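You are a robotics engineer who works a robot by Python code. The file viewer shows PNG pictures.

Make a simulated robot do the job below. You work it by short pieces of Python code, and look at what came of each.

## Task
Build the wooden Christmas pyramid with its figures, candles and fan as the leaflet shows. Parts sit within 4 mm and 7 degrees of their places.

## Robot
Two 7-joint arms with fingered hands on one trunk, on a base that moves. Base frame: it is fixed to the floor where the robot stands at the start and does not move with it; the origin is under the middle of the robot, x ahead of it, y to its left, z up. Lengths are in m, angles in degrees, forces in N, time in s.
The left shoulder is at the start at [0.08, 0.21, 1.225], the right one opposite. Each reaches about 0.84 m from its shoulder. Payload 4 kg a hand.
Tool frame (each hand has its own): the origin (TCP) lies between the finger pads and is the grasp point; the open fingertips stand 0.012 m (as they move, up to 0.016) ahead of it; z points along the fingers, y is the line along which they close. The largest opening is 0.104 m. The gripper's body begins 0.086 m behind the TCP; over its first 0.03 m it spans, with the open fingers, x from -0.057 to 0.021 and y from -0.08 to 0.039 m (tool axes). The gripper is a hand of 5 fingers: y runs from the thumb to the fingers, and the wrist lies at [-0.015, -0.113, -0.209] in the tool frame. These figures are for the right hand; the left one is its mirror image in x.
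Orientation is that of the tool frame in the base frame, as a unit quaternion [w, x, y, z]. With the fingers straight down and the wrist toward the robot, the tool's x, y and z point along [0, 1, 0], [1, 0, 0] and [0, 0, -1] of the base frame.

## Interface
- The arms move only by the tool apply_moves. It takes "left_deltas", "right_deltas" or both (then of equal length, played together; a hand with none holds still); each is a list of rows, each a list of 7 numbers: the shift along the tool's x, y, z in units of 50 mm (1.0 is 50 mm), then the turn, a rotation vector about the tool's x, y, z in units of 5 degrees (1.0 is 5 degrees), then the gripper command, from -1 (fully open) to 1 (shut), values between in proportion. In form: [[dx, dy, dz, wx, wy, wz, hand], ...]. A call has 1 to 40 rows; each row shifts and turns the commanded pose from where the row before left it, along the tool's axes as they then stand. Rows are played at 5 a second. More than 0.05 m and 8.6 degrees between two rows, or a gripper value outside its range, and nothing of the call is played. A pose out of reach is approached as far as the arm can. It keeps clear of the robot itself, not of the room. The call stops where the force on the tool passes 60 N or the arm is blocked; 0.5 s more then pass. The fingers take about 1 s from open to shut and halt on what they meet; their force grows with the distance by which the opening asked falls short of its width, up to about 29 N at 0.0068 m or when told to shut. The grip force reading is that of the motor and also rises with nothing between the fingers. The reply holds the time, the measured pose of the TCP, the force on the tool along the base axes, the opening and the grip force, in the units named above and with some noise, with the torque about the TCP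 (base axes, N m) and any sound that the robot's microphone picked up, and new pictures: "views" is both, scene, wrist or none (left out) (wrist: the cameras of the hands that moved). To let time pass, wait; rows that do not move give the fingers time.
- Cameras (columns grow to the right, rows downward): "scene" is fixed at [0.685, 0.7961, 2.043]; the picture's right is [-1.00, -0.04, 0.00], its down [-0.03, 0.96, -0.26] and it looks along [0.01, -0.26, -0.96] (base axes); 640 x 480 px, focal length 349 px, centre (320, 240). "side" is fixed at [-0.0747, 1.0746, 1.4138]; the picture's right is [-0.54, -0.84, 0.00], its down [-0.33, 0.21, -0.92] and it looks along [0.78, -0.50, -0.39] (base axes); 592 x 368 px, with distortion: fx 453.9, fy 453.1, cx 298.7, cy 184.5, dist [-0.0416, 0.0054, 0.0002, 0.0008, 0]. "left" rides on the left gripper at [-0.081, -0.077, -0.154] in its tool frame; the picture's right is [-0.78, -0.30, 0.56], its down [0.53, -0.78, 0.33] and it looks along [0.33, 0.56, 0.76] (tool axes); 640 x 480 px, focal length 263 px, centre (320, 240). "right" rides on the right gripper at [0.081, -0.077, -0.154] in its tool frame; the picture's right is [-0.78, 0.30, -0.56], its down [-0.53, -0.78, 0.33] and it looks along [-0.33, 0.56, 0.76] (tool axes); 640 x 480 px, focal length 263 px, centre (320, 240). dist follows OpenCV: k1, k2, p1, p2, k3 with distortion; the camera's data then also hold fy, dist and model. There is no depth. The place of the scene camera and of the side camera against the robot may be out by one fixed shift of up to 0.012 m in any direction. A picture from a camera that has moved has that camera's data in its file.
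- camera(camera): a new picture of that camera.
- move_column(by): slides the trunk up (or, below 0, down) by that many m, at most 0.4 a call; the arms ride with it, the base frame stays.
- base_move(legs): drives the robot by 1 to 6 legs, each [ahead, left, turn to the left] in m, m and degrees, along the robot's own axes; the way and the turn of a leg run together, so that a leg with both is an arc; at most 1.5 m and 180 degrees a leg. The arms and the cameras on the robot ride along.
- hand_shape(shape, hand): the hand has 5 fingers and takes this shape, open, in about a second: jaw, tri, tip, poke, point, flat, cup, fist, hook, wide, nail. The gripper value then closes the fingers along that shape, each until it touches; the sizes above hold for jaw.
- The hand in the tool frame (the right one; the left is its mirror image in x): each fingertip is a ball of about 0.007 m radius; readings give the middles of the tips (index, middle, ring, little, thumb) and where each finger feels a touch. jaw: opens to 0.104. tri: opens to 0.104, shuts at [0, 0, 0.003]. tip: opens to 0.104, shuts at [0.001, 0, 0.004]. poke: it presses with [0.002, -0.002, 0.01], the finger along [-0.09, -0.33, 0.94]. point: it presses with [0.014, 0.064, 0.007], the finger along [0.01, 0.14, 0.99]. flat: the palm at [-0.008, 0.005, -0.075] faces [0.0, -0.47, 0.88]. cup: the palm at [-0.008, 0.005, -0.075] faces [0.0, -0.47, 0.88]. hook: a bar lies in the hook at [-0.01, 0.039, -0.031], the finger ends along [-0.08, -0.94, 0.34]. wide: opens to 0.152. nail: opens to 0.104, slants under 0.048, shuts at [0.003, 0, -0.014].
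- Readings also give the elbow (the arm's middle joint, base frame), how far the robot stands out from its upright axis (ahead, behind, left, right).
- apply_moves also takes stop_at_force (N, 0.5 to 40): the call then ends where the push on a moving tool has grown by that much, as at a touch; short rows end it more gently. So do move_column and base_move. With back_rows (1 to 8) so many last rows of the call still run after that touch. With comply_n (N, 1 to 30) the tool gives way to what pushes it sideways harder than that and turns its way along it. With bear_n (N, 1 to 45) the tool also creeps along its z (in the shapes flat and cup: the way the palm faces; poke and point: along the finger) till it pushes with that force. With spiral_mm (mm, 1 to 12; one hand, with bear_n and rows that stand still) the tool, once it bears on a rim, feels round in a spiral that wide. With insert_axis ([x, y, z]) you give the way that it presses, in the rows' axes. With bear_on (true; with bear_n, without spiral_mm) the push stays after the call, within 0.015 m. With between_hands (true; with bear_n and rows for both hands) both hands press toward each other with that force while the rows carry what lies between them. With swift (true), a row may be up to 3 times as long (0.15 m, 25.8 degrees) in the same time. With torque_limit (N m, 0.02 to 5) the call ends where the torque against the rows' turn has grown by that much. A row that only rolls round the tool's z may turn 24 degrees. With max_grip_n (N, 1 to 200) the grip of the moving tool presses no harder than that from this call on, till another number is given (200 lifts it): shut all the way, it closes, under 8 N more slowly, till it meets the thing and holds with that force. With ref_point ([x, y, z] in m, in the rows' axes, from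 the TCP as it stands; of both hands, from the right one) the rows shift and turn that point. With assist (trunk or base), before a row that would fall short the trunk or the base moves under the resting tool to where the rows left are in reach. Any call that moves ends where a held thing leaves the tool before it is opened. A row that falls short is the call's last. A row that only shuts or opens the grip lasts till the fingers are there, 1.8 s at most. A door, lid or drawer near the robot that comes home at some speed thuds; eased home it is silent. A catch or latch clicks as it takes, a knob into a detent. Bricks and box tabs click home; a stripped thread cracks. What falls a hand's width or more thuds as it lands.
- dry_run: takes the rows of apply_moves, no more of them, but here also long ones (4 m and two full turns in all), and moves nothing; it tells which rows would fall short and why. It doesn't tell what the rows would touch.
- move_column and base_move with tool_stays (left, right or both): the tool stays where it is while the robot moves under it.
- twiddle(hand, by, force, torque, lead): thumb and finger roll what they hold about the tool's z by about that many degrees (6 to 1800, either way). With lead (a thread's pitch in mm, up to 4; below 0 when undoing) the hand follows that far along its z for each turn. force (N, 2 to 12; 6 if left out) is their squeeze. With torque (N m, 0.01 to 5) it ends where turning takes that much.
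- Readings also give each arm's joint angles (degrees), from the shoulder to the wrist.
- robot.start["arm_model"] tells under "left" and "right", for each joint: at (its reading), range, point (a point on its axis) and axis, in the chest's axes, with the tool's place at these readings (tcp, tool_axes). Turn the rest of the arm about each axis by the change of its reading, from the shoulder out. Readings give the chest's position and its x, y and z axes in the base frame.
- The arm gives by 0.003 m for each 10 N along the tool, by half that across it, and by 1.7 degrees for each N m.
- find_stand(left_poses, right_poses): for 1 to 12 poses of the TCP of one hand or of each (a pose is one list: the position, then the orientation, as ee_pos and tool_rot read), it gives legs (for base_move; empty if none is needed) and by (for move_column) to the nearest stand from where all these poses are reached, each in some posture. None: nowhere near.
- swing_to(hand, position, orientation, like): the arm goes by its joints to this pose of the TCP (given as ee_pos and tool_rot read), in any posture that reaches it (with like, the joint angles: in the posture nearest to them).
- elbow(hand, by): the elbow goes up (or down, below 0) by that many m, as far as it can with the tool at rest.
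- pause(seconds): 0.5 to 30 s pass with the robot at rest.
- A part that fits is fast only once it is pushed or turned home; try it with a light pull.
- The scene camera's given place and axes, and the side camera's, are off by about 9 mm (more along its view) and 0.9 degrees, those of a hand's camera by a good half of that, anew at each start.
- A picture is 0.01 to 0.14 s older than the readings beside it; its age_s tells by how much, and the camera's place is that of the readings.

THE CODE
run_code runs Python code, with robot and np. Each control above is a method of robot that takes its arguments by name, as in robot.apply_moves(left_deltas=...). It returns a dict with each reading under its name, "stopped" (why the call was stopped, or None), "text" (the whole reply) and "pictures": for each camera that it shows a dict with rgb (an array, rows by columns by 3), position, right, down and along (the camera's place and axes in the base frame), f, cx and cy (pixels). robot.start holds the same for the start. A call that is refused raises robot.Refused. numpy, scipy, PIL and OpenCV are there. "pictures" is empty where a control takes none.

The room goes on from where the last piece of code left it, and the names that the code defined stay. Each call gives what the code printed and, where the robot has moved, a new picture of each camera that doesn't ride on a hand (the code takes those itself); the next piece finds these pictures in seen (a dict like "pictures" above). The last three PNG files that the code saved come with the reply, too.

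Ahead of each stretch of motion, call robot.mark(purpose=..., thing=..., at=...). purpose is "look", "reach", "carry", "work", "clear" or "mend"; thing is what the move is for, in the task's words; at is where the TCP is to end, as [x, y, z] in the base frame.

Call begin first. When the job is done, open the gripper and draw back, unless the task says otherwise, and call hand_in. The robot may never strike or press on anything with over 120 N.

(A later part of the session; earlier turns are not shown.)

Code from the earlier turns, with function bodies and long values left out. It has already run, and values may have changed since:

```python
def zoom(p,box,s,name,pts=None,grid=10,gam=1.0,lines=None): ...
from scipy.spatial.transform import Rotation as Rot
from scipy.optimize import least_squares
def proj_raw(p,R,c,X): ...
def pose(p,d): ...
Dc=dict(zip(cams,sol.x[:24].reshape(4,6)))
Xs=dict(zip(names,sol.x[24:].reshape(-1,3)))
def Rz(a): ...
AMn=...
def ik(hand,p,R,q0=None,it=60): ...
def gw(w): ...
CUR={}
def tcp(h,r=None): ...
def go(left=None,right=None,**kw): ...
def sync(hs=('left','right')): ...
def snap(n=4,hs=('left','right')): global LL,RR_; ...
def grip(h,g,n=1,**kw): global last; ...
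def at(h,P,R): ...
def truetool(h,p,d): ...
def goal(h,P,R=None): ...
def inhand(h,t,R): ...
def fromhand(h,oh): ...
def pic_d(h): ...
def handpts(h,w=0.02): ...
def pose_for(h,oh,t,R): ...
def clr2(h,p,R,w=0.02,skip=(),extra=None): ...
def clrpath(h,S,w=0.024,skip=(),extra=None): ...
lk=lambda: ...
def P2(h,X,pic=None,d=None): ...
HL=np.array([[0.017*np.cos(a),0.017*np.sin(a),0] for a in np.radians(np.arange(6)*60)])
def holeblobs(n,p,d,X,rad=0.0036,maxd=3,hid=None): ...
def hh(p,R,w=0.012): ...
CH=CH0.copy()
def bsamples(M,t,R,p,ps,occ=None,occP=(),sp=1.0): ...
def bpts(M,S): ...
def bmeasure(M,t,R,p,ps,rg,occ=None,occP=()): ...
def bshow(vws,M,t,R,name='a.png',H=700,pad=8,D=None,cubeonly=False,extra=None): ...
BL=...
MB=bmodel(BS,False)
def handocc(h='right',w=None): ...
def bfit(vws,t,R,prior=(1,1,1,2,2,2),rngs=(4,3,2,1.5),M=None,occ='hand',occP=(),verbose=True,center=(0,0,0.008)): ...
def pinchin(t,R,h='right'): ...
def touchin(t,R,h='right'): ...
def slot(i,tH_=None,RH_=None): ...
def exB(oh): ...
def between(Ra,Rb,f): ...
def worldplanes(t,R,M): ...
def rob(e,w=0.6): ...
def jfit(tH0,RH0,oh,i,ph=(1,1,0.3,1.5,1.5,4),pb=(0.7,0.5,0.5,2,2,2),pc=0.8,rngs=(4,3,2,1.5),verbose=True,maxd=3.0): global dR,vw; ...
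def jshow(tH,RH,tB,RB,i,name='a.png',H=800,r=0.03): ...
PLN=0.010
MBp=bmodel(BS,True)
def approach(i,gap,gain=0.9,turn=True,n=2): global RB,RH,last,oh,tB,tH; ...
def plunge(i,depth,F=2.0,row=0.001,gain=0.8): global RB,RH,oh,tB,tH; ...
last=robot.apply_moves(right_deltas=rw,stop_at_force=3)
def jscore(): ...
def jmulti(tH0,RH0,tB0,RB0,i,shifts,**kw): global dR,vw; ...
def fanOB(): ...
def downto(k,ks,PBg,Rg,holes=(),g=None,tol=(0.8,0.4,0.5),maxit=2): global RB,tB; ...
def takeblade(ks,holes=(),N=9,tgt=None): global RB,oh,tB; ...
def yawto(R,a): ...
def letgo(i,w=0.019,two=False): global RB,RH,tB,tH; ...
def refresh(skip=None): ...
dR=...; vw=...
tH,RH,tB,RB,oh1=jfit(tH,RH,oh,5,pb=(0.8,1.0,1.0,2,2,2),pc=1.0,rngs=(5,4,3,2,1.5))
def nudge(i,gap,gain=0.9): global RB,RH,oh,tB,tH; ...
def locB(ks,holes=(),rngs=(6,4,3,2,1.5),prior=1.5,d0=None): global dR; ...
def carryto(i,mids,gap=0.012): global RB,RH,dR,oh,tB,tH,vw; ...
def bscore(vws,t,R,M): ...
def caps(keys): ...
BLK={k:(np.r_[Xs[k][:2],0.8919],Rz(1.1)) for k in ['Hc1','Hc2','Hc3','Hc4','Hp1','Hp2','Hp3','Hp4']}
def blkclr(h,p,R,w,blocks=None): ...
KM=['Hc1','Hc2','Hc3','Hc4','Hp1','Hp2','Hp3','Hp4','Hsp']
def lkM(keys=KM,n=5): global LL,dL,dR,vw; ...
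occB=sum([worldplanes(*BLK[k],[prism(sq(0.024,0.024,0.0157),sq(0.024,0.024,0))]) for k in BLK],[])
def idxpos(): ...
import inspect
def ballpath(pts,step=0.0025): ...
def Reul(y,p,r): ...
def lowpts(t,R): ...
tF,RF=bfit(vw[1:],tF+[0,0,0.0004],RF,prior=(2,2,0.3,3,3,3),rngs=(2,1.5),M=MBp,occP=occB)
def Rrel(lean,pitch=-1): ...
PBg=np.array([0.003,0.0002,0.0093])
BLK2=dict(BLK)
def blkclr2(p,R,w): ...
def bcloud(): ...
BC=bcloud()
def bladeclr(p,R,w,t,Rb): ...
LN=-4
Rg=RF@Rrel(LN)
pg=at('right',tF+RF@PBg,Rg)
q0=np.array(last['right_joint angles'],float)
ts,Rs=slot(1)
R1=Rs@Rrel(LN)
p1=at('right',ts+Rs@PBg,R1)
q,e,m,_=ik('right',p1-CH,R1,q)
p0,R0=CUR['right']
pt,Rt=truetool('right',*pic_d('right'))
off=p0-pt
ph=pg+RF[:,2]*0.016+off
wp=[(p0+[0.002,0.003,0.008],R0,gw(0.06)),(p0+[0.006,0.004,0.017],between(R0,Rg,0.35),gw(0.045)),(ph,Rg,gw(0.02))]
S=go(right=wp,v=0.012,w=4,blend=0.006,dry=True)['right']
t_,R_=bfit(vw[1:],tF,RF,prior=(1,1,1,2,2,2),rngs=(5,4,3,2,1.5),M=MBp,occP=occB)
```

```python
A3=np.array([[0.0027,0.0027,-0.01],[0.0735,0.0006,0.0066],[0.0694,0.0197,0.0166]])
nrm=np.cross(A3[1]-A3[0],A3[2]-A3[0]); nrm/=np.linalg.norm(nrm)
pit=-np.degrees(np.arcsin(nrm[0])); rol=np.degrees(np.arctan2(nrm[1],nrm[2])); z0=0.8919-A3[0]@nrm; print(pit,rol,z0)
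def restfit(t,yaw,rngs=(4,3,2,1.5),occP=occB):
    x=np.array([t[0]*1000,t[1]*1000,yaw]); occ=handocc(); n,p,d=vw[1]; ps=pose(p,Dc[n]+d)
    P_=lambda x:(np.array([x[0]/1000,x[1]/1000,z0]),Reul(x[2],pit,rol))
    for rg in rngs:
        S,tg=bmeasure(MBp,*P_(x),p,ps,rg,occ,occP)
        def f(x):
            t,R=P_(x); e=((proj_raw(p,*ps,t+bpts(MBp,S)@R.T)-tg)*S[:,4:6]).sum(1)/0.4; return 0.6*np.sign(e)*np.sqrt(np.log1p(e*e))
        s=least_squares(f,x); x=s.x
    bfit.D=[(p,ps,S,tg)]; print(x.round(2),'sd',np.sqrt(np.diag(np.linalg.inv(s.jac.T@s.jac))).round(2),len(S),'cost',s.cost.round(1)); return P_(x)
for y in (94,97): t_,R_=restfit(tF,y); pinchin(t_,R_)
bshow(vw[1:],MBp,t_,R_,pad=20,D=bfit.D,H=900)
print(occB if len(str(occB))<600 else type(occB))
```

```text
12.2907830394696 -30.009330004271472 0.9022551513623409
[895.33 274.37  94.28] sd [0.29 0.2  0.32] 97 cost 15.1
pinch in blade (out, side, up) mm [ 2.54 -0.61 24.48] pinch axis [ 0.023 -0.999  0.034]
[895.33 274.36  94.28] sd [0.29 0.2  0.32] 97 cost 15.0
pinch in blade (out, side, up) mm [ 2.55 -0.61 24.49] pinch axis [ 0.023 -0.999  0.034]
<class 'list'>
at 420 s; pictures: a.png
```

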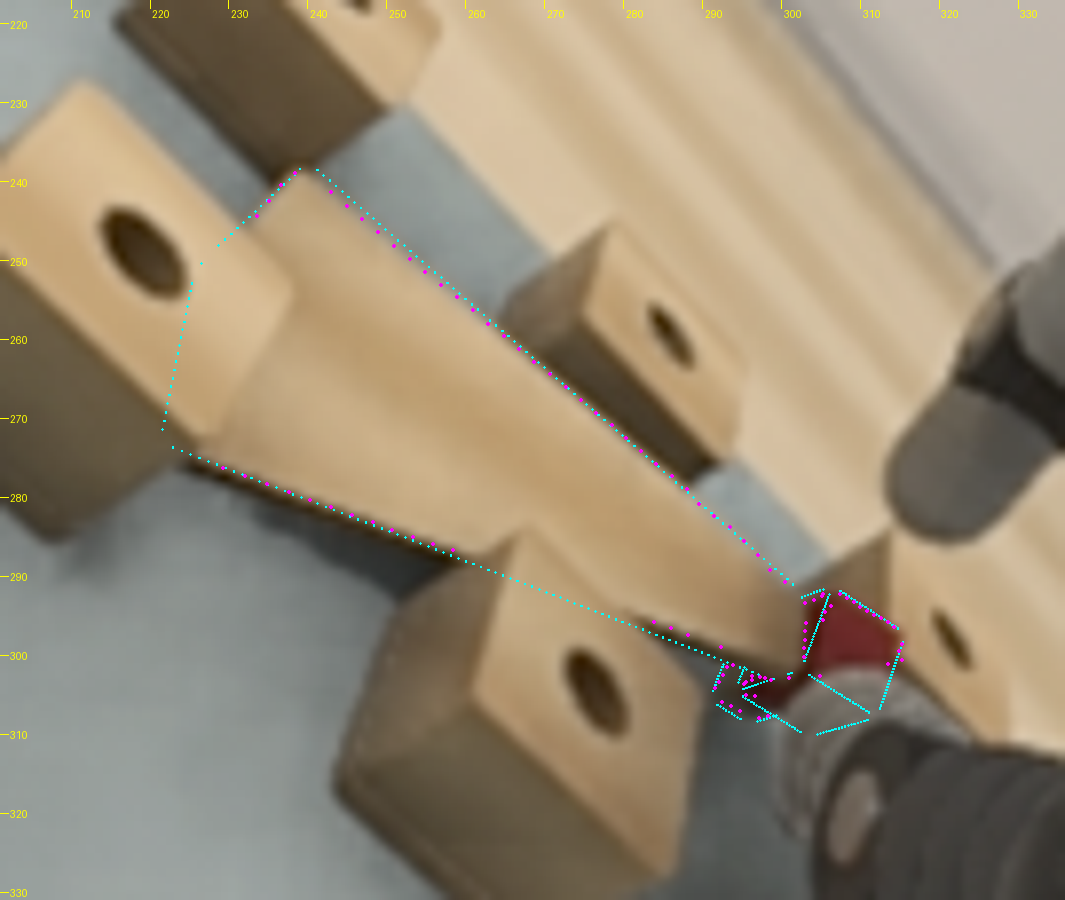

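```python
bshow(vw[1:],MBp,tF,RF,pad=12,H=900,name='a.png'); pinchin(tF,RF)
zoom(RR_,(280,275,335,325),18,'b.png',gam=0.6)
print(pose(RR_,Dc['right']+dR)[1], [np.ptp(o[0],axis=0).round(4) for o in occB[:3]] if isinstance(occB[0],(tuple,list)) else type(occB[0]))
print({k:Xs[k].round(4) for k in KM})
```

```text
pinch in blade (out, side, up) mm [ 3.93  0.09 25.68] pinch axis [-0.008 -1.     0.015]
[0.719  0.3759 0.9978] <class 'numpy.ndarray'>
{'Hc1': array([0.8614, 0.1992, 0.9076]), 'Hc2': array([0.8603, 0.251 , 0.9076]), 'Hc3': array([0.8593, 0.303 , 0.9076]), 'Hc4': array([0.8582, 0.3549, 0.9076]), 'Hp1': array([0.9212, 0.2   , 0.9076]), 'Hp2': array([0.9202, 0.252 , 0.9076]), 'Hp3': array([0.9193, 0.3044, 0.9076]), 'Hp4': array([0.9181, 0.3562, 0.9076]), 'Hsp': array([0.889 , 0.0944, 0.9076])}
at 420 s; pictures: a.png, b.png
```

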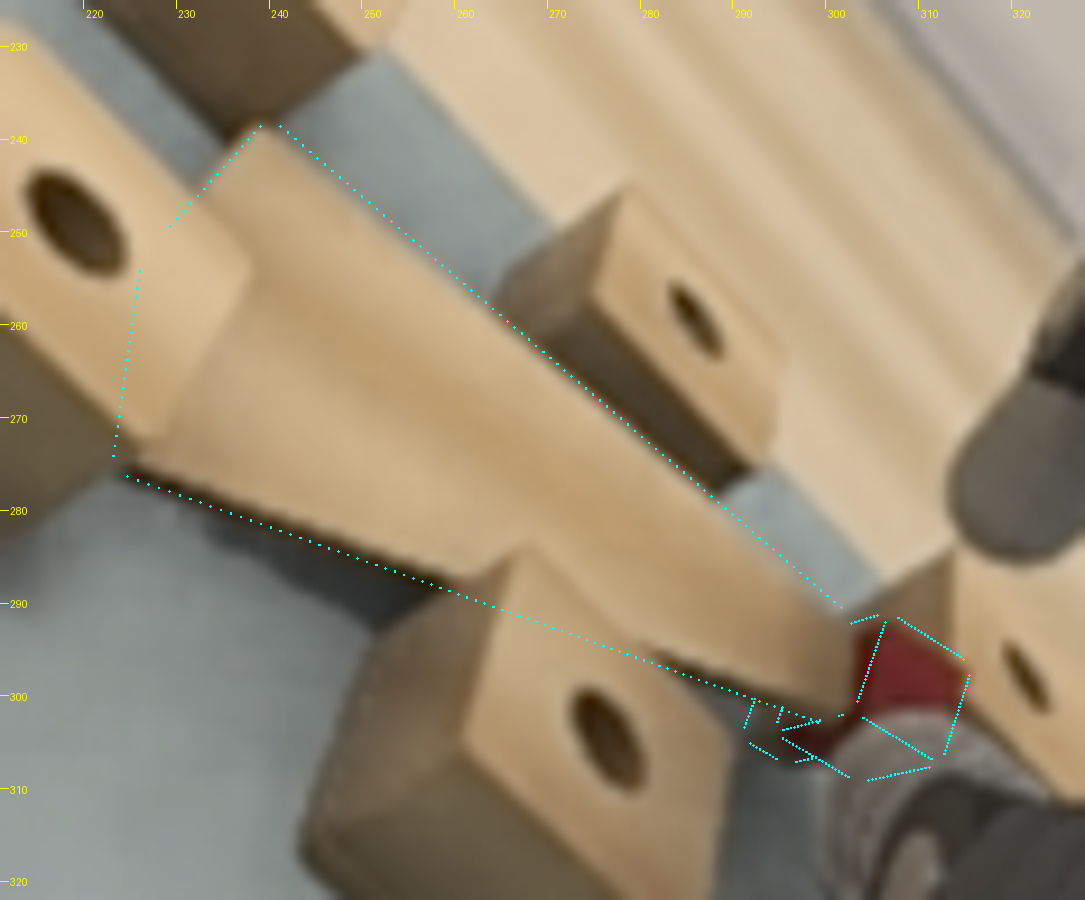

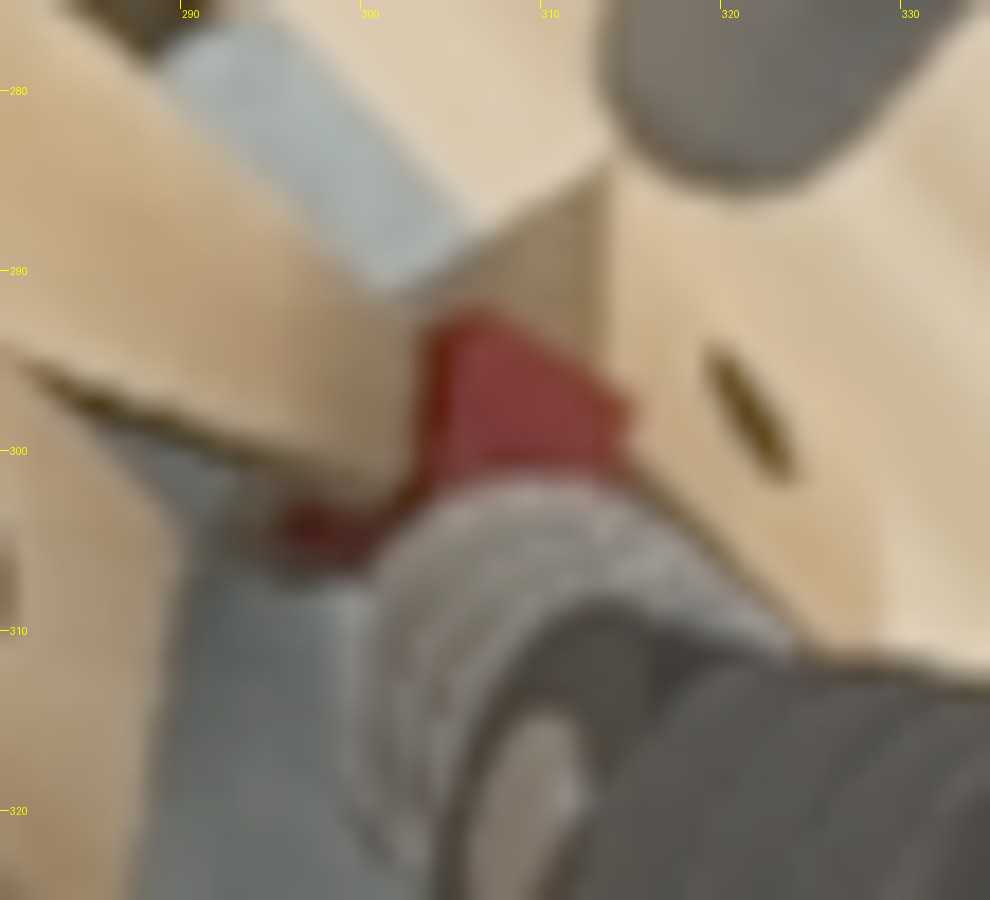

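```python
tB,RB=bfit(vw[1:],np.array([0.8970,0.2739,0.9020]),Reul(96.5,12,-29.5),prior=(0.3,0.3,0.4,1.0,0.5,0.25),rngs=(2,1.5),M=MBp,occP=occB); pinchin(tB,RB); print(lowpts(tB,RB)[:4])
PBg=np.array([0.003,0.0,0.009]); Rg=RB@Rrel(LN)
pg,_=goal('right',tB+RB@PBg,Rg); print(pg,CUR['right'][0],blkclr2(at('right',tB+RB@PBg,Rg),Rg,0.017))
r=go(right=[(pg,Rg,gw(0.017))],v=0.006,stop_at_force=3); sync()
tF,RF=tB,RB
lkM(); pinchin(tF,RF)
t_,R_=bfit(vw[1:],tF,RF,prior=(0.5,0.5,0.5,1,0.7,0.4),rngs=(3,2,1.5),M=MBp,occP=occB); pinchin(t_,R_)
bshow(vw[1:],MBp,t_,R_,pad=25,D=bfit.D,H=900)
```

```text
blade t [0.8968 0.2739 0.902 ] yaw/pitch/roll [ 96.34  11.92 -27.9 ] dx [ 0.04 -0.08  0.05  1.63  0.   -0.17] sd [0.18 0.18 0.3  0.39 0.4  0.19] n [(37, 57, 9)]
pinch in blade (out, side, up) mm [ 3.63  1.11 25.47] pinch axis [-0.003 -0.998  0.063]
[([0.0027, 0.0027, -0.01], np.float64(-0.4)), ([0.0735, 0.0006, 0.0066], np.float64(0.4)), ([-0.0027, 0.0027, -0.01], np.float64(0.7)), ([0.0694, 0.0197, 0.0166], np.float64(1.0))]
[0.8904 0.2797 0.9113] [0.8812 0.2822 0.9249] (3.1, 'Hc2', 2.3)
right t 421.1 p [0.8905 0.2788 0.9125] F [-0.7, 0.3, 1.5] T [-0.04, 0.0, -0.01] w 0.0187 gf 0.0 q [ 17  20 -57  68 -50 -38  61]
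  > right_touch: [-, -, -, -, [0.0039, -0.0209, 0.0128]]
  > right joints allow a turn about the tool's z of: [120.0, -70.0]
right loc ['Hc3', 'Hc4', 'Hp3', 'Hp4'] rms 0.16 tcp shift mm [ 0.07 -0.12 -0.19] rot [-0.01 -0.02  0.  ]
pinch in blade (out, side, up) mm [2.74 0.   9.22] pinch axis [ 0.007 -1.     0.023]
blade t [0.8966 0.2741 0.9015] yaw/pitch/roll [ 96.17  11.49 -27.85] dx [ 0.23  0.38 -0.27  0.09 -0.3  -0.35] sd [0.21 0.21 0.34 0.4  0.51 0.25] n [(52, 57, 2)]
pinch in blade (out, side, up) mm [ 2.52 -0.36  9.48] pinch axis [ 0.014 -1.     0.024]
at 421 s; pictures: scene, side, a.png
```

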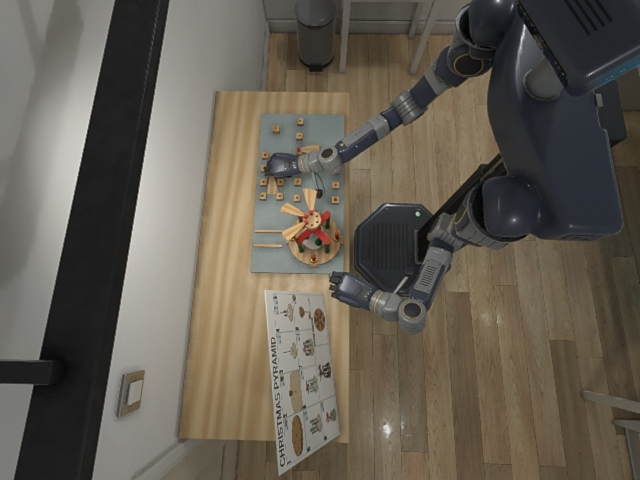

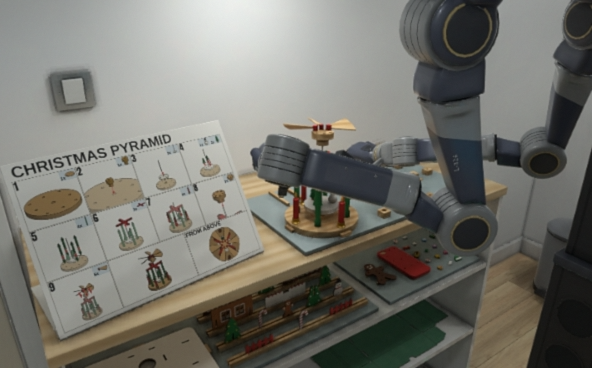

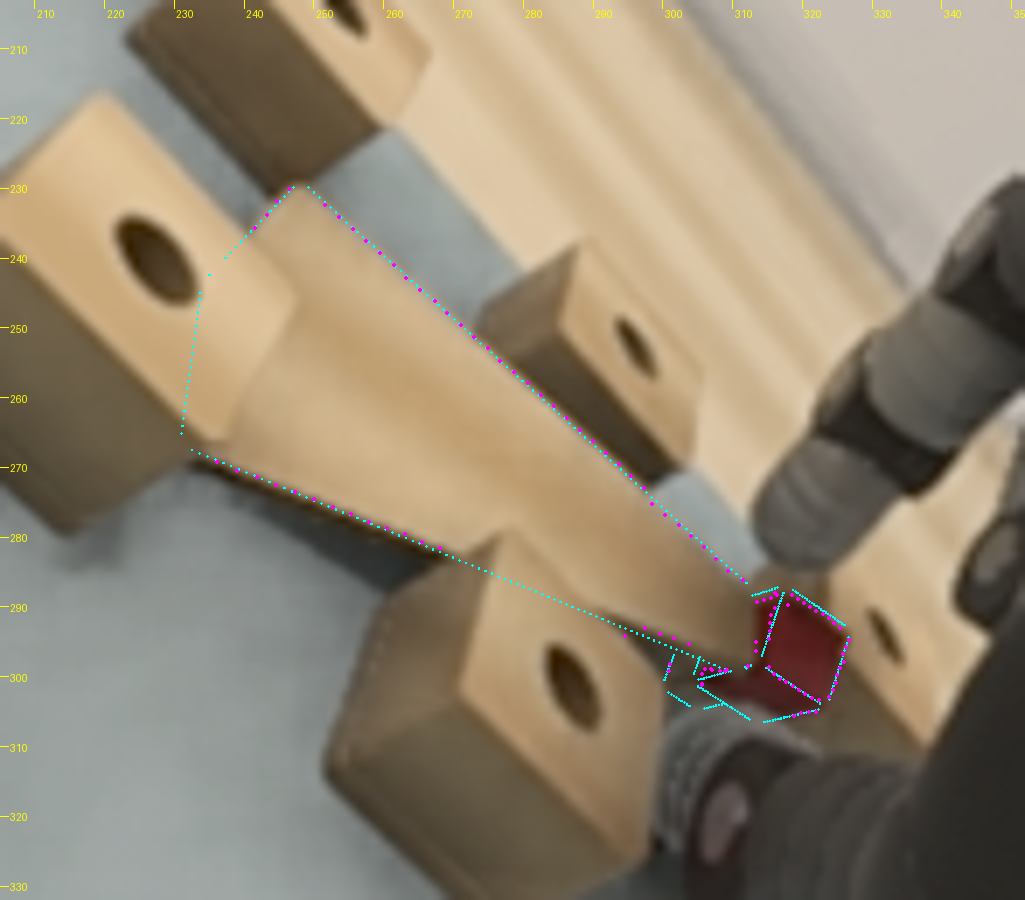

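```python
print(np.array(last['right_fingertips'])[[0,4]])
tB,RB=t_,R_
r=grip('right',1.0,2,max_grip_n=9)
lkM()
tB,RB=bfit(vw[1:],tB,RB,prior=(0.6,0.8,0.6,2,1.5,1.5),rngs=(4,3,2,1.5),M=MBp,occP=occB); pinchin(tB,RB); touchin(tB,RB); print(lowpts(tB,RB)[:4])
bshow(vw[1:],MBp,tB,RB,pad=25,D=bfit.D,H=900)
```

```text
[[ 0.0013  0.0158  0.0038]
 [-0.0003 -0.0174  0.0033]]
right t 422.8 p [0.8903 0.2787 0.9121] F [0.4, 0.4, -0.2] T [0.0, 0.02, 0.03] w 0.0085 gf 9.3 q [ 17  20 -57  68 -50 -38  61]
  > left_mean force: [-0.22, 0.05, -0.12]
  > right_mean force: [0.21, -0.31, 0.36]
  > right_touch: [[0.0009, 0.0044, 0.004], -, -, -, [-0.0002, -0.0051, 0.0021]]
  > right joints allow a turn about the tool's z of: [120.0, -70.0]
  tips [[0.0004, 0.009, 0.0041], [0.0001, -0.011, 0.002]]
right loc ['Hc3', 'Hc4', 'Hp3', 'Hp4'] rms 0.20 tcp shift mm [ 0.1  -0.11 -0.16] rot [-0.01 -0.02  0.01]
blade t [0.8967 0.2742 0.9016] yaw/pitch/roll [ 96.95  12.45 -25.77] dx [ 0.17 -0.43  0.09  1.92  0.51  1.11] sd [0.25 0.36 0.44 0.57 1.11 0.59] n [(15, 55, 1)]
pinch in blade (out, side, up) mm [2.37 0.39 9.14] pinch axis [-0.007 -0.998  0.058]
touch in blade [[3.4, -4.3, 8.7], [2.5, 5.3, 10.2]]
[([0.0027, 0.0027, -0.01], np.float64(-0.8)), ([0.0735, 0.0006, 0.0066], np.float64(-0.5)), ([0.0694, -0.0186, -0.0033], np.float64(-0.2)), ([-0.0027, 0.0027, -0.01], np.float64(0.4))]
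at 423 s; pictures: scene, side, a.png
```

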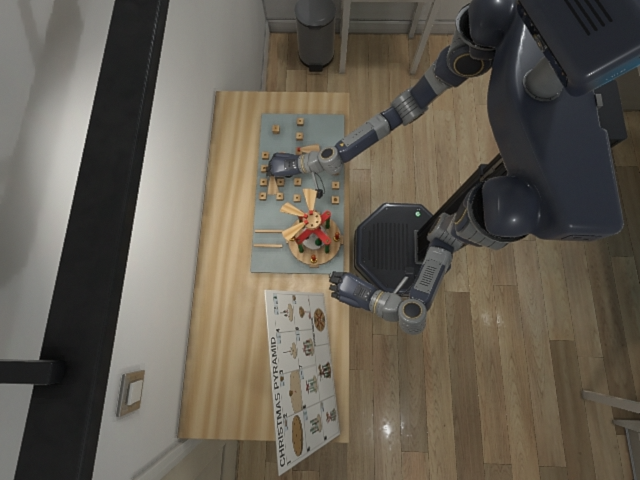

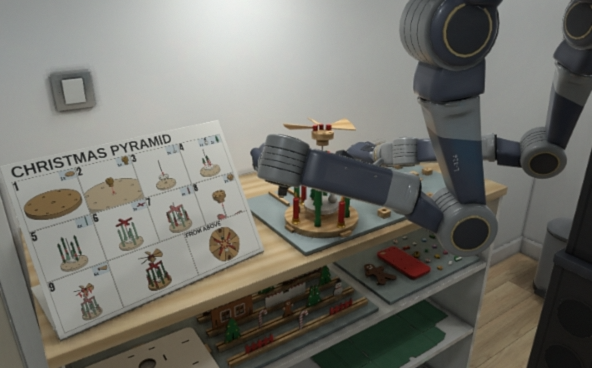

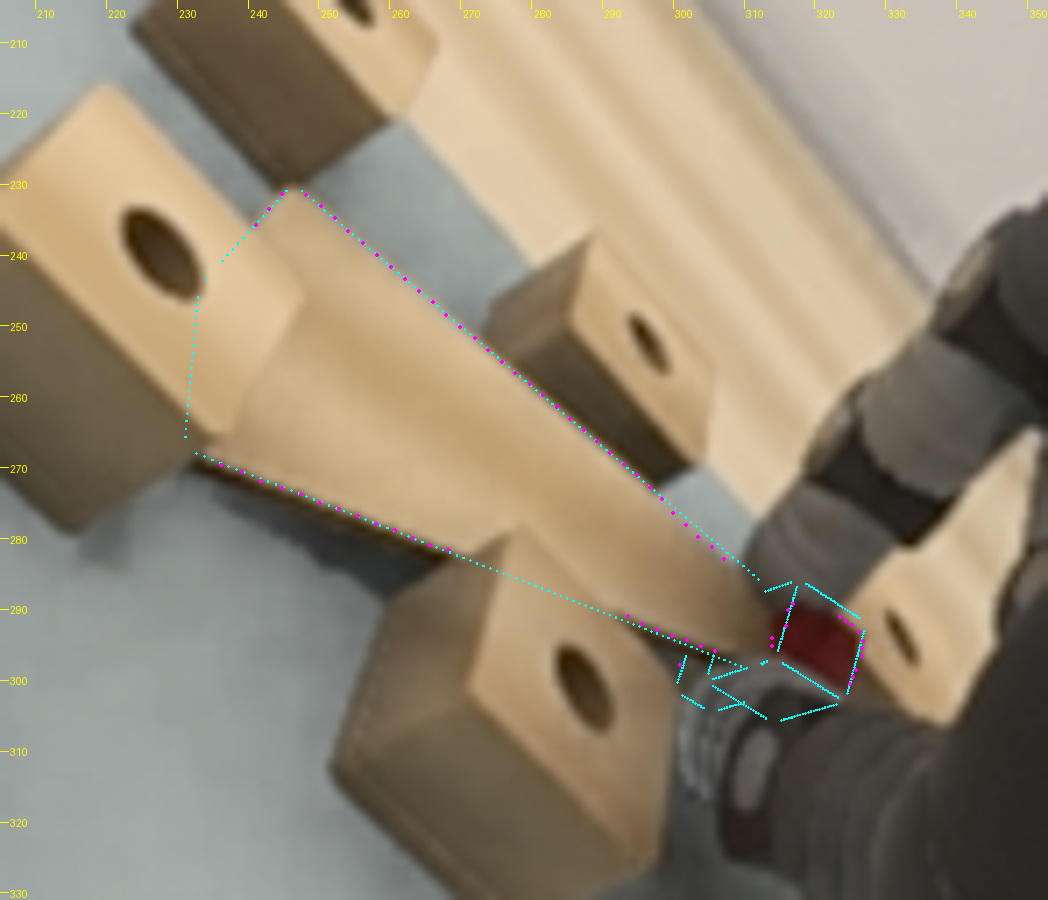

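```python
oh=inhand('right',tB,RB); sync(); p0,R0=CUR['right']
ts,Rs=slot(1); pP,RP=pose_for('right',oh,ts+Rs[:,2]*(PLN+0.012),Rs)
robot.mark(purpose='carry',thing='blade',at=pP.round(4).tolist())
r=go(right=[(p0+[0,0,0.026],R0,1)],v=0.012); sync()
lkM(); tB,RB=fromhand('right',oh)
tB,RB=bfit(vw[1:],tB,RB,prior=(0.4,0.4,0.4,2,2,1.5),rngs=(4,3,2,1.5),M=MBp); pinchin(tB,RB); touchin(tB,RB); print(np.array(last['right_fingertips'])[[0,4]])
oh1=inhand('right',tB,RB); print('turn in hand',np.degrees(Rot.from_matrix(oh[1].T@oh1[1]).as_rotvec()).round(1))
bshow(vw[1:],MBp,tB,RB,pad=25,D=bfit.D,H=900)
```

```text
right t 424.0 p [0.8901 0.2779 0.9381] F [0.1, -0.3, 0.8] T [0.01, -0.01, -0.03] w 0.0085 gf 8.8 q [ 18  19 -56  74 -45 -40  53]
  > right_touch: [[0.0007, 0.004, 0.0035], -, -, -, [-0.0004, -0.0058, 0.0023]]
  > right joints allow a turn about the tool's z of: [130.0, -210.0]
right loc ['Hc3', 'Hc4', 'Hp4'] rms 0.12 tcp shift mm [ 0.7  -0.25  0.29] rot [-0.   -0.    0.01]
blade t [0.8971 0.273  0.9283] yaw/pitch/roll [ 99.03  13.71 -24.4 ] dx [-0.27 -0.14  0.14  0.88  0.29  2.37] sd [0.19 0.27 0.29 0.38 0.5  0.36] n [(14, 72, 4)]
pinch in blade (out, side, up) mm [2.65 0.44 9.01] pinch axis [-0.049 -0.996  0.073]
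touch in blade [[3.3, -3.9, 9.2], [2.8, 6.0, 9.7]]
[[ 0.0004  0.009   0.0041]
 [ 0.0001 -0.011   0.002 ]]
turn in hand [0.9 0.3 2.4]
at 424 s; pictures: scene, side, a.png
```

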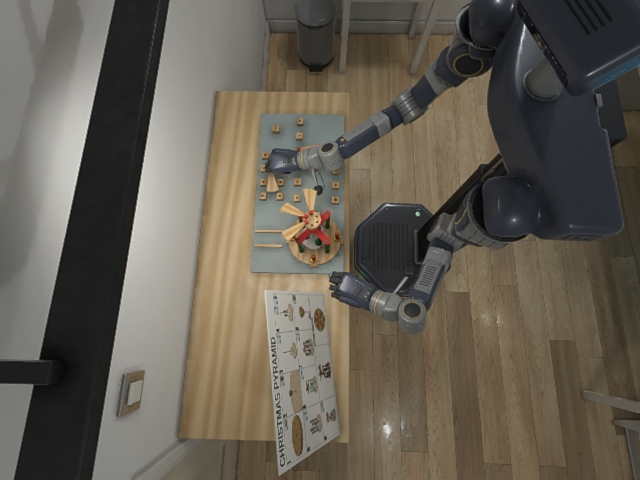

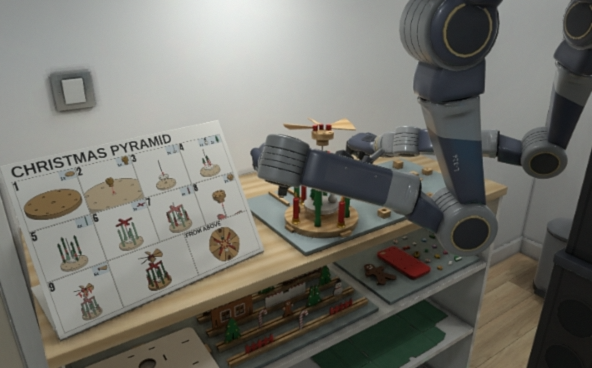

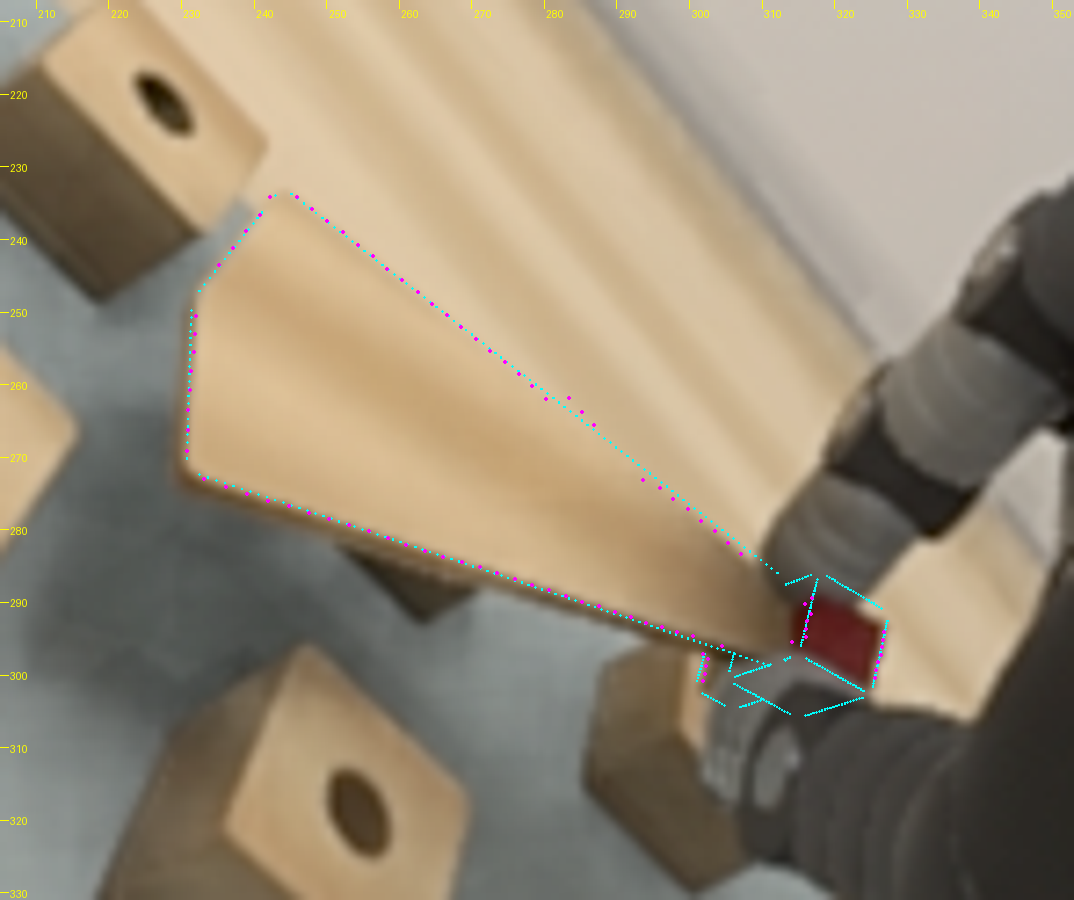

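```python
oh=oh1
def carrydry(i,mids,gap=0.012):
    ts,Rs=slot(i); pP,RP=pose_for('right',oh,ts+Rs[:,2]*(PLN+gap),Rs); sync(); p0,R0=CUR['right']
    wp=[(np.array(p),between(R0,RP,f),1) for p,f in mids]+[(pP+Rs[:,2]*0.025,RP,1),(pP,RP,1)]
    S=go(right=wp,v=0.03,w=7.5,blend=0.02,dry=True)['right']; ex=exB(oh); clrpath('right',S,0.01,extra=ex,skip=('hub',)); print('hand-hand',min(hh(s[0],s[1]) for s in S),'pose',pP,'tool z',RP[:,2].round(2))
    q=np.array(last['right_joint angles'],float)
    for s in S[::3]+[S[-1]]: q,e,m,_=ik('right',s[0]-CH,s[1],q,it=30); print(s[0].round(3),q.round(),round(e,4),round(m))
mids=[((0.885,0.28,1.06),0.2),((0.855,0.31,1.18),0.6),((0.765,0.45,1.19),0.95)]
carrydry(1,mids)
print(last['text'][-600:])
```

```text
19 rows; every row is in reach
right fingertips at the last pose, as now bent (base frame): [[0.741, 0.525, 1.144], [0.73, 0.516, 1.206], [0.728, 0.499, 1.214], [0.729, 0.487, 1.219], [0.721, 0.523, 1.146]]
right [(38, 'Cym'), (23, 'bl4-1'), (6, 'bl4-1'), (11, 'bl4+0'), (29, 'bl4+1'), (53, 'bl4+1'), (83, 'bl4+1'), (83, 'bl4+1'), (83, 'bl4+1'), (73, 'bl4+1'), (63, 'bl4+1'), (52, 'bl5+1'), (46, 'bl5+1'), (42, 'bl4+1'), (41, 'bl4+1'), (37, 'bl4+1'), (30, 'bl0-1'), (18, 'bl0-1'), (9, 'bl0-1')]
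hand-hand 0.11806839386128497 pose [0.7325 0.5218 1.1476] tool z [ 0.01 -0.01 -1.  ]
[0.89  0.278 0.951] [ 17.  20. -55.  76. -41. -42.  49.] 0.0 71
[0.886 0.28  1.038] [ 16.  26. -52.  89. -22. -58.  33.] 0.0 57
[0.87  0.295 1.122] [  9.  39. -45.  96.  -7. -80.  29.] 0.0 35
[0.841 0.331 1.182] [ -0.  51. -40.  96.   2. -98.  33.] 0.0 17
[0.794 0.404 1.187] [ -12.   56.  -40.   92.    3. -107.   44.] 0.0 8
[0.752 0.479 1.183] [ -22.   60.  -42.   85.    6. -111.   55.] 0.0 4
[0.732 0.522 1.148] [ -27.   60.  -46.   79.    7. -107.   62.] 0.0 8
[0.732 0.522 1.148] [ -26.   61.  -50.   79.   10. -106.   65.] 0.0 9
, -0.0027, -0.0576], [-0.0255, -0.0047, -0.066], [-0.0365, -0.005, -0.0706], [0.0001, -0.011, 0.002]]
right_touch: [[0.0007, 0.004, 0.0035], -, -, -, [-0.0004, -0.0058, 0.0023]]
right_joint angles: [18.1, 19.4, -56.5, 73.5, -44.8, -39.7, 53.4]
right_elbow: [0.4459, 0.1021, 1.0747]
right joints allow a turn about the tool's z of: [130.0, -210.0]
trunk travel left (down, up): [-0.734, 0.106]
robot x, y, heading: [0.2814, 0.3575, 0.1]
stands out: [0.626, 0.27, 0.459, 0.325]
chest position: [0.287, 0.3565, 1.3589]
chest axes: [[1.0, -0.0023, -0.0017], [0.0023, 1.0, -0.0004], [0.0017, 0.0004, 1.0]]
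at 424 s; pictures: scene, side
```

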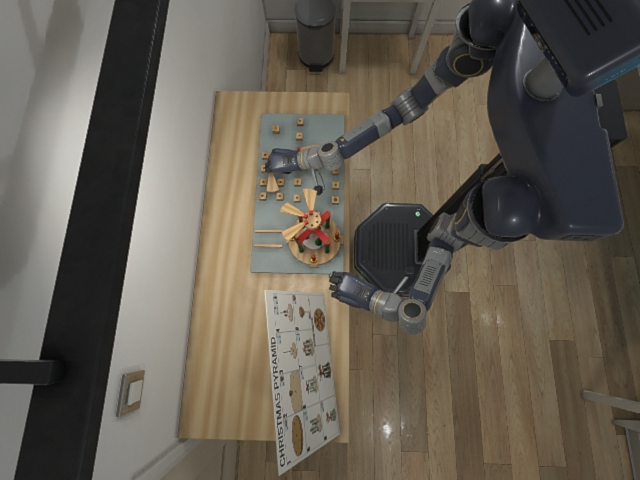

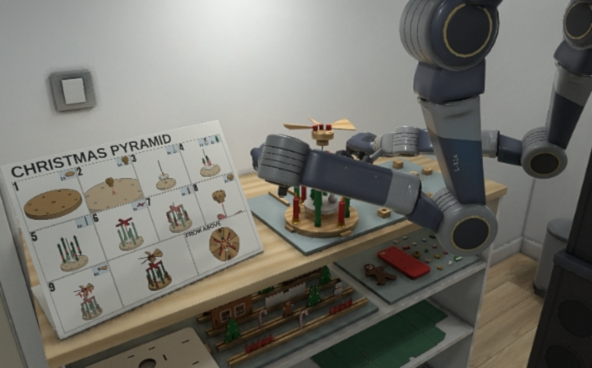

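```python
mids=[((0.88,0.24,1.02),0.1),((0.855,0.255,1.15),0.35),((0.775,0.43,1.182),0.7)]
carrydry(1,mids)
```

```text
20 rows; every row is in reach
right fingertips at the last pose, as now bent (base frame): [[0.742, 0.525, 1.144], [0.731, 0.516, 1.206], [0.728, 0.499, 1.214], [0.729, 0.487, 1.219], [0.722, 0.523, 1.146]]
right [(41, 'Cym'), (41, 'bl4-1'), (38, 'bl4-1'), (44, 'bl4-1'), (52, 'bl4+0'), (68, 'bl4+0'), (90, 'bl4+0'), (110, 'bl4+1'), (93, 'bl4+1'), (68, 'bl4+1'), (48, 'bl4+1'), (38, 'bl4+1'), (41, 'bl4+1'), (36, 'bl5+1'), (35, 'bl4+1'), (34, 'bl4+1'), (31, 'bl4+1'), (28, 'bl0-1'), (18, 'bl0-1'), (9, 'bl0-1')]
hand-hand 0.11806839386128497 pose [0.7325 0.5218 1.1476] tool z [ 0.01 -0.01 -1.  ]
[0.889 0.273 0.95 ] [ 19.  19. -55.  76. -41. -40.  49.] 0.0 71
[0.878 0.242 1.028] [ 25.  20. -54.  92. -22. -51.  27.] 0.0 55
[0.862 0.251 1.113] [ 19.  31. -49. 102.  -9. -74.  23.] 0.0 41
[0.835 0.298 1.158] [  7.  41. -44. 104.  -6. -91.  28.] 0.0 24
[0.8   0.375 1.172] [  -9.   47.  -40.   99.   -8. -102.   37.] 0.0 13
[0.765 0.453 1.18 ] [ -25.   52.  -33.   90.   -9. -108.   43.] 0.0 7
[0.733 0.521 1.161] [ -38.   55.  -27.   79.   -9. -108.   50.] 0.0 7
[0.732 0.522 1.148] [ -41.   52.  -22.   79.  -14. -106.   48.] 0.0 9
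at 424 s; pictures: scene, side
```

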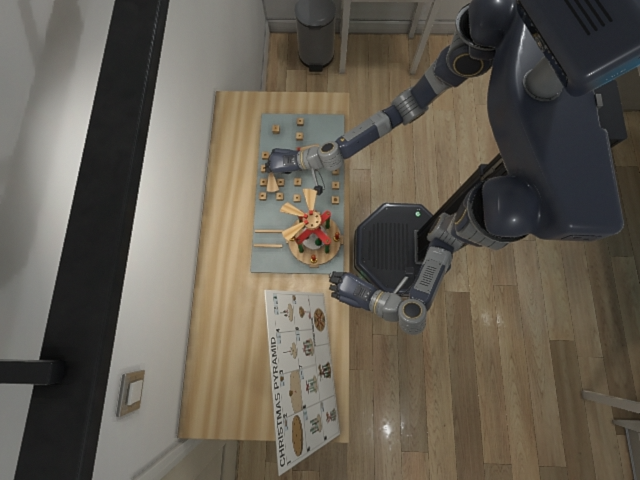

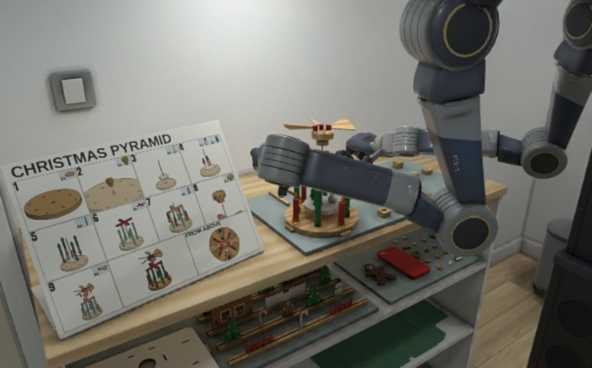

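```python
carryto(1,mids); print(last['chest position'],tcp('left')[0])
```

```text
20 rows; every row is in reach
right fingertips at the last pose, as now bent (base frame): [[0.742, 0.525, 1.144], [0.731, 0.516, 1.206], [0.728, 0.499, 1.214], [0.729, 0.487, 1.219], [0.722, 0.523, 1.146]]
right [(41, 'Cym'), (41, 'bl4-1'), (38, 'bl4-1'), (44, 'bl4-1'), (52, 'bl4+0'), (68, 'bl4+0'), (90, 'bl4+0'), (110, 'bl4+1'), (93, 'bl4+1'), (68, 'bl4+1'), (48, 'bl4+1'), (38, 'bl4+1'), (41, 'bl4+1'), (36, 'bl5+1'), (35, 'bl4+1'), (34, 'bl4+1'), (31, 'bl4+1'), (28, 'bl0-1'), (18, 'bl0-1'), (9, 'bl0-1')]
hand-hand 0.11806839386128497 pose [0.7325 0.5218 1.1476]
right t 429.0 p [0.7324 0.5228 1.1482] F [-0.5, 0.1, 0.0] T [-0.04, 0.03, 0.0] w 0.0095 gf 9.0 q [ -30   57  -41   80    2 -107   59]
  > right_touch: [[0.001, 0.0046, 0.0029], -, -, -, [0.001, -0.0048, 0.0017]]
  > right joints allow a turn about the tool's z of: [20.0, -160.0]
None
right loc ['Hsn', 'Ht2', 'Ppp', 'Pmp', 'Pmm'] rms 0.8 sd tcp shift mm [ 0.57 -0.61 -0.74] rot [-0.01 -0.    0.04]
hub [0.7328 0.5024 1.1124] tilt [ 4.7 -2.8] yaw 36.7 | cam [-1.22  0.21  0.43] | in hand [ 0.18 -0.54  0.18  0.26  0.44 -1.67] | n [97, 96] [95, 60] holes []
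peg tip - hole (out, side, up) mm [ 1.9   0.31 12.05] turn (roll,pitch,yaw) [-0.7  0.7 -2. ] sd [0.27 0.59 0.21 0.7  0.56 1.6 ]
pinch in blade (out, side, up) mm [2.43 0.96 8.83] pinch axis [-0.021 -0.997  0.077]
touch in blade [[3.6, -3.9, 9.6], [3.8, 5.5, 10.1]]
[0.286, 0.3579, 1.3597] [0.6542 0.6609 1.0486]
at 429 s; pictures: scene, side, a.png
```

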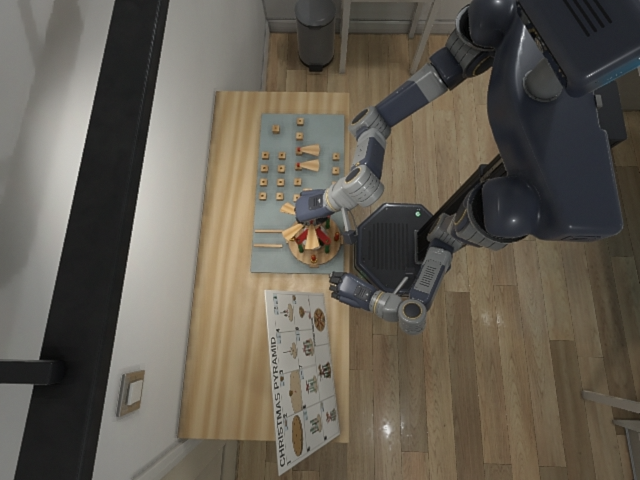

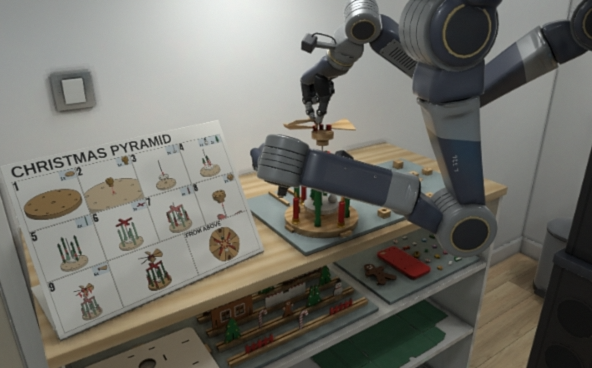

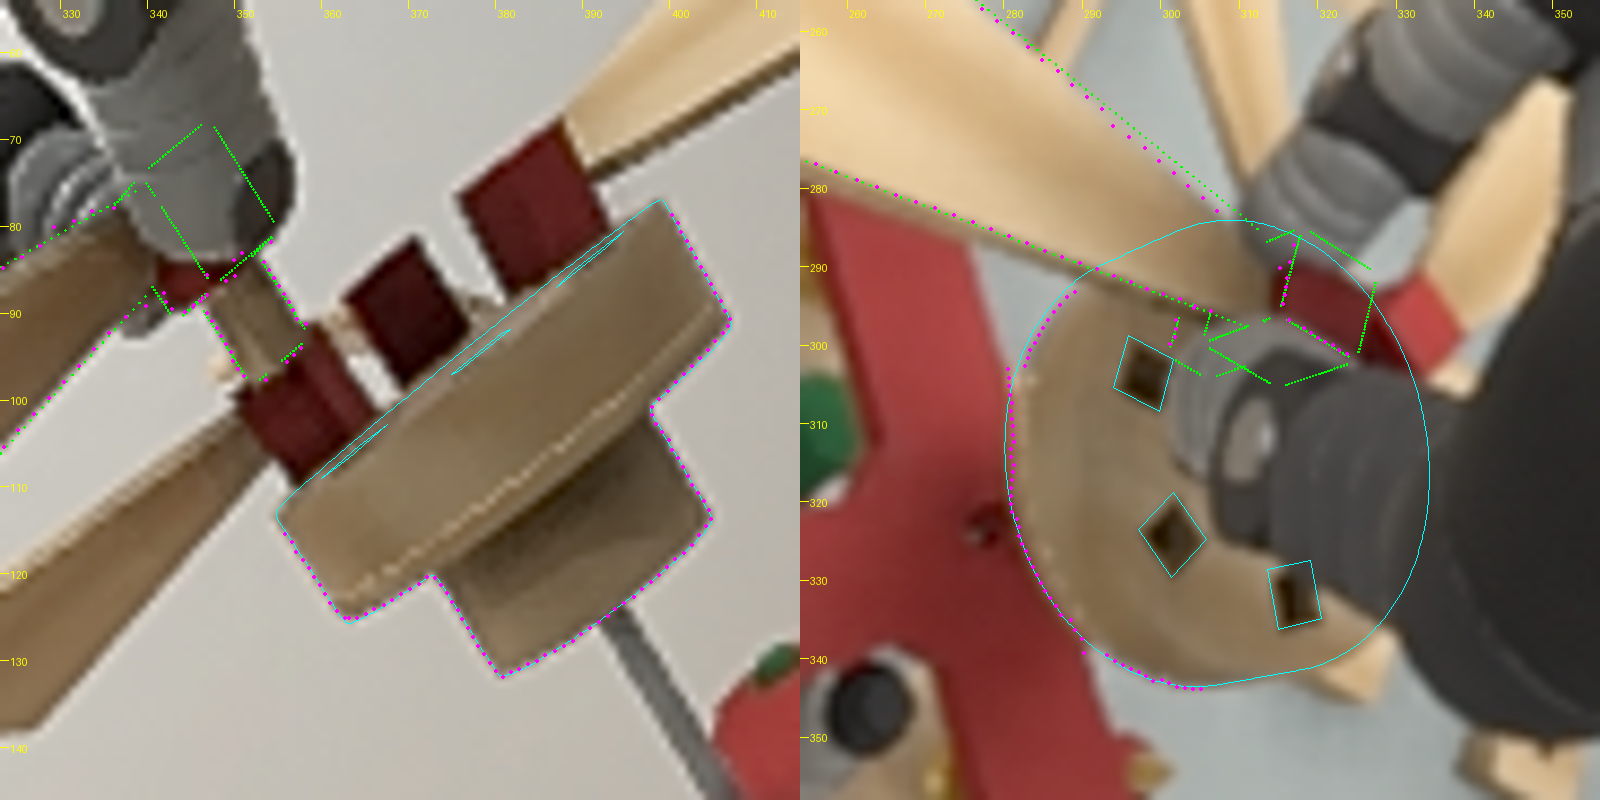

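```python
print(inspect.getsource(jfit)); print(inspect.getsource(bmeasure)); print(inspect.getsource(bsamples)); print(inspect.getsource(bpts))
for m in MBp: print(np.round(m[0]*1000,1).tolist(),m[1:] if len(str(m[1:]))<200 else '')
zoom(RR_,(285,270,345,340),14,'a.png',gam=0.6)
```

```text
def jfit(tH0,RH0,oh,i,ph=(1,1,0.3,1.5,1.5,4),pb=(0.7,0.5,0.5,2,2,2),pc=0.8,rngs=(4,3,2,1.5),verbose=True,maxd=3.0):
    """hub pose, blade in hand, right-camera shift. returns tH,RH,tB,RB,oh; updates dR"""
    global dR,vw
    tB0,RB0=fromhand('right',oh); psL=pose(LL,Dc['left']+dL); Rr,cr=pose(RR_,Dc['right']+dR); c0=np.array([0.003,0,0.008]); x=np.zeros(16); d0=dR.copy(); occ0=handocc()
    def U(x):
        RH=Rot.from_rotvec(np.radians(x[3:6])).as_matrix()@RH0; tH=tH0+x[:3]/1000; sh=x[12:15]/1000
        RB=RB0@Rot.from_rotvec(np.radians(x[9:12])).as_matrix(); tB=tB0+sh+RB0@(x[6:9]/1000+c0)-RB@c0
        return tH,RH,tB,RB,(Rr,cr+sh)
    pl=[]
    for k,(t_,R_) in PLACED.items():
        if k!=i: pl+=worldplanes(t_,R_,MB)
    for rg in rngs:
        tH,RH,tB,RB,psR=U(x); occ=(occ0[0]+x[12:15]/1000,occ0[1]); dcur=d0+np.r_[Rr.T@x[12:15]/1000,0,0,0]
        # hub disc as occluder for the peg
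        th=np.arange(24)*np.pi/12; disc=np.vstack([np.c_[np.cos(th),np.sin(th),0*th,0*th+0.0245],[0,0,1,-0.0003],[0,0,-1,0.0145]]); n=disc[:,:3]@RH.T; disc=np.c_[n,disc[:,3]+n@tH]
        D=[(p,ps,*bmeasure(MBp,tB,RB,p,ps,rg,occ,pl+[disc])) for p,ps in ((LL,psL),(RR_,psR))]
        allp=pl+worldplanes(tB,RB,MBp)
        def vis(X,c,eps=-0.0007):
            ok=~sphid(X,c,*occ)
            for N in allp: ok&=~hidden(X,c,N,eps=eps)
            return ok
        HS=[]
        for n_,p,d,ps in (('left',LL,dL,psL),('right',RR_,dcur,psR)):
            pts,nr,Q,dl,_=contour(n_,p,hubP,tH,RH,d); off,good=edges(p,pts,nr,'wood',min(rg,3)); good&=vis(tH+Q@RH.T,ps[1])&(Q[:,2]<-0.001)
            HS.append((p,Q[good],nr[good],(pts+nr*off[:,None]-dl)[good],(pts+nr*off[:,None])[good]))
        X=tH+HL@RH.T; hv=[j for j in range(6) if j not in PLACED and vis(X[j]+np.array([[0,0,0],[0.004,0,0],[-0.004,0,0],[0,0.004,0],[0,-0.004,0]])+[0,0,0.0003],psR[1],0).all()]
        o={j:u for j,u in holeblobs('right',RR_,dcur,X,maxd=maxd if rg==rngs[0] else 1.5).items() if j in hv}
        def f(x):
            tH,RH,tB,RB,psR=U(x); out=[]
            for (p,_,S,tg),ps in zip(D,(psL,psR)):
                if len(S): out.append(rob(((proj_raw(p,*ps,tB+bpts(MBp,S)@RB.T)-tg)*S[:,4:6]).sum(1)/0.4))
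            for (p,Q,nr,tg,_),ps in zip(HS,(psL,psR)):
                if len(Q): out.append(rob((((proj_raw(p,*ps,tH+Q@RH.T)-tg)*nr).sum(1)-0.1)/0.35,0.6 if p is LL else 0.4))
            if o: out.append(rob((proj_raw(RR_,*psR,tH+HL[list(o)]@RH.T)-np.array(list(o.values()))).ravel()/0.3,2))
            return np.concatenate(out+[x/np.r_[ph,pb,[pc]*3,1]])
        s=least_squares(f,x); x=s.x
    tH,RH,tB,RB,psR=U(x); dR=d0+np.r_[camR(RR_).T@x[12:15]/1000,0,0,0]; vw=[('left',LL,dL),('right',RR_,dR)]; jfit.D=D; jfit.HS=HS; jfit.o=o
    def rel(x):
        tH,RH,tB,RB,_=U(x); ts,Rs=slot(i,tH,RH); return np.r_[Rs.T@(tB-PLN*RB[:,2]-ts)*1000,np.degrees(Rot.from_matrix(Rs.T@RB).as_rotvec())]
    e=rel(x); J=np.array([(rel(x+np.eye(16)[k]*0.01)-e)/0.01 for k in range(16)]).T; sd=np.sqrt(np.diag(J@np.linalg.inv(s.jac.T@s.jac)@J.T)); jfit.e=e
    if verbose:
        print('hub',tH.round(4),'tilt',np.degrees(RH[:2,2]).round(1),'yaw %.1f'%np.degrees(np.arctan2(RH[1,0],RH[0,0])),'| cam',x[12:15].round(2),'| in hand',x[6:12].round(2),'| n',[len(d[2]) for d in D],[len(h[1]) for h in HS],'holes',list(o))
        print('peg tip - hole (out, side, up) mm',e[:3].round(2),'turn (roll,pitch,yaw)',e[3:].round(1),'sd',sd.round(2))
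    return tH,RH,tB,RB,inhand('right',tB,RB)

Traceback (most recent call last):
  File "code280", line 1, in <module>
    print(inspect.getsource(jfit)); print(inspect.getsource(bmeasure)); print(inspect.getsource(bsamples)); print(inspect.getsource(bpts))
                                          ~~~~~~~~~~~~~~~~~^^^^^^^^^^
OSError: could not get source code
at 429 s; pictures: none, as the robot has not moved
```

```python
for m in MBp: print(np.round(m[0]*1000,1).tolist())
X=tH+HL@RH.T; print(P2('right',X)); print(holeblobs('right',RR_,dR,X,maxd=4))
zoom(RR_,(280,270,345,345),13,'a.png',gam=0.6)
```

```text
[[-4.9, -4.8, 12.6], [4.9, -4.8, 12.6], [4.9, 4.8, 12.6], [-4.9, 4.8, 12.6], [-4.9, -4.8, 0.0], [4.9, -4.8, 0.0], [4.9, 4.8, 0.0], [-4.9, 4.8, 0.0]]
[[4.9, -5.6, 6.4], [69.4, -19.7, -1.0], [73.5, -0.6, 8.9], [69.4, 18.6, 18.9], [4.9, 4.4, 11.5], [4.9, -4.4, 4.1], [69.4, -18.6, -3.3], [73.5, 0.6, 6.6], [69.4, 19.7, 16.6], [4.9, 5.6, 9.2]]
[[-2.7, -2.7, 0.0], [2.7, -2.7, 0.0], [2.7, 2.7, 0.0], [-2.7, 2.7, 0.0], [-2.7, -2.7, -10.0], [2.7, -2.7, -10.0], [2.7, 2.7, -10.0], [-2.7, 2.7, -10.0]]
[[309.4247 292.4875]
 [297.8707 303.6026]
 [301.5262 324.1531]
 [317.0676 331.7828]
 [327.5466 319.2693]
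 [323.6001 300.4638]]
{1: array([298.1991, 304.1267]), 2: array([301.5382, 324.7058]), 3: array([317.8091, 330.722 ]), 5: array([321.6734, 303.3534])}
at 429 s; pictures: a.png
```

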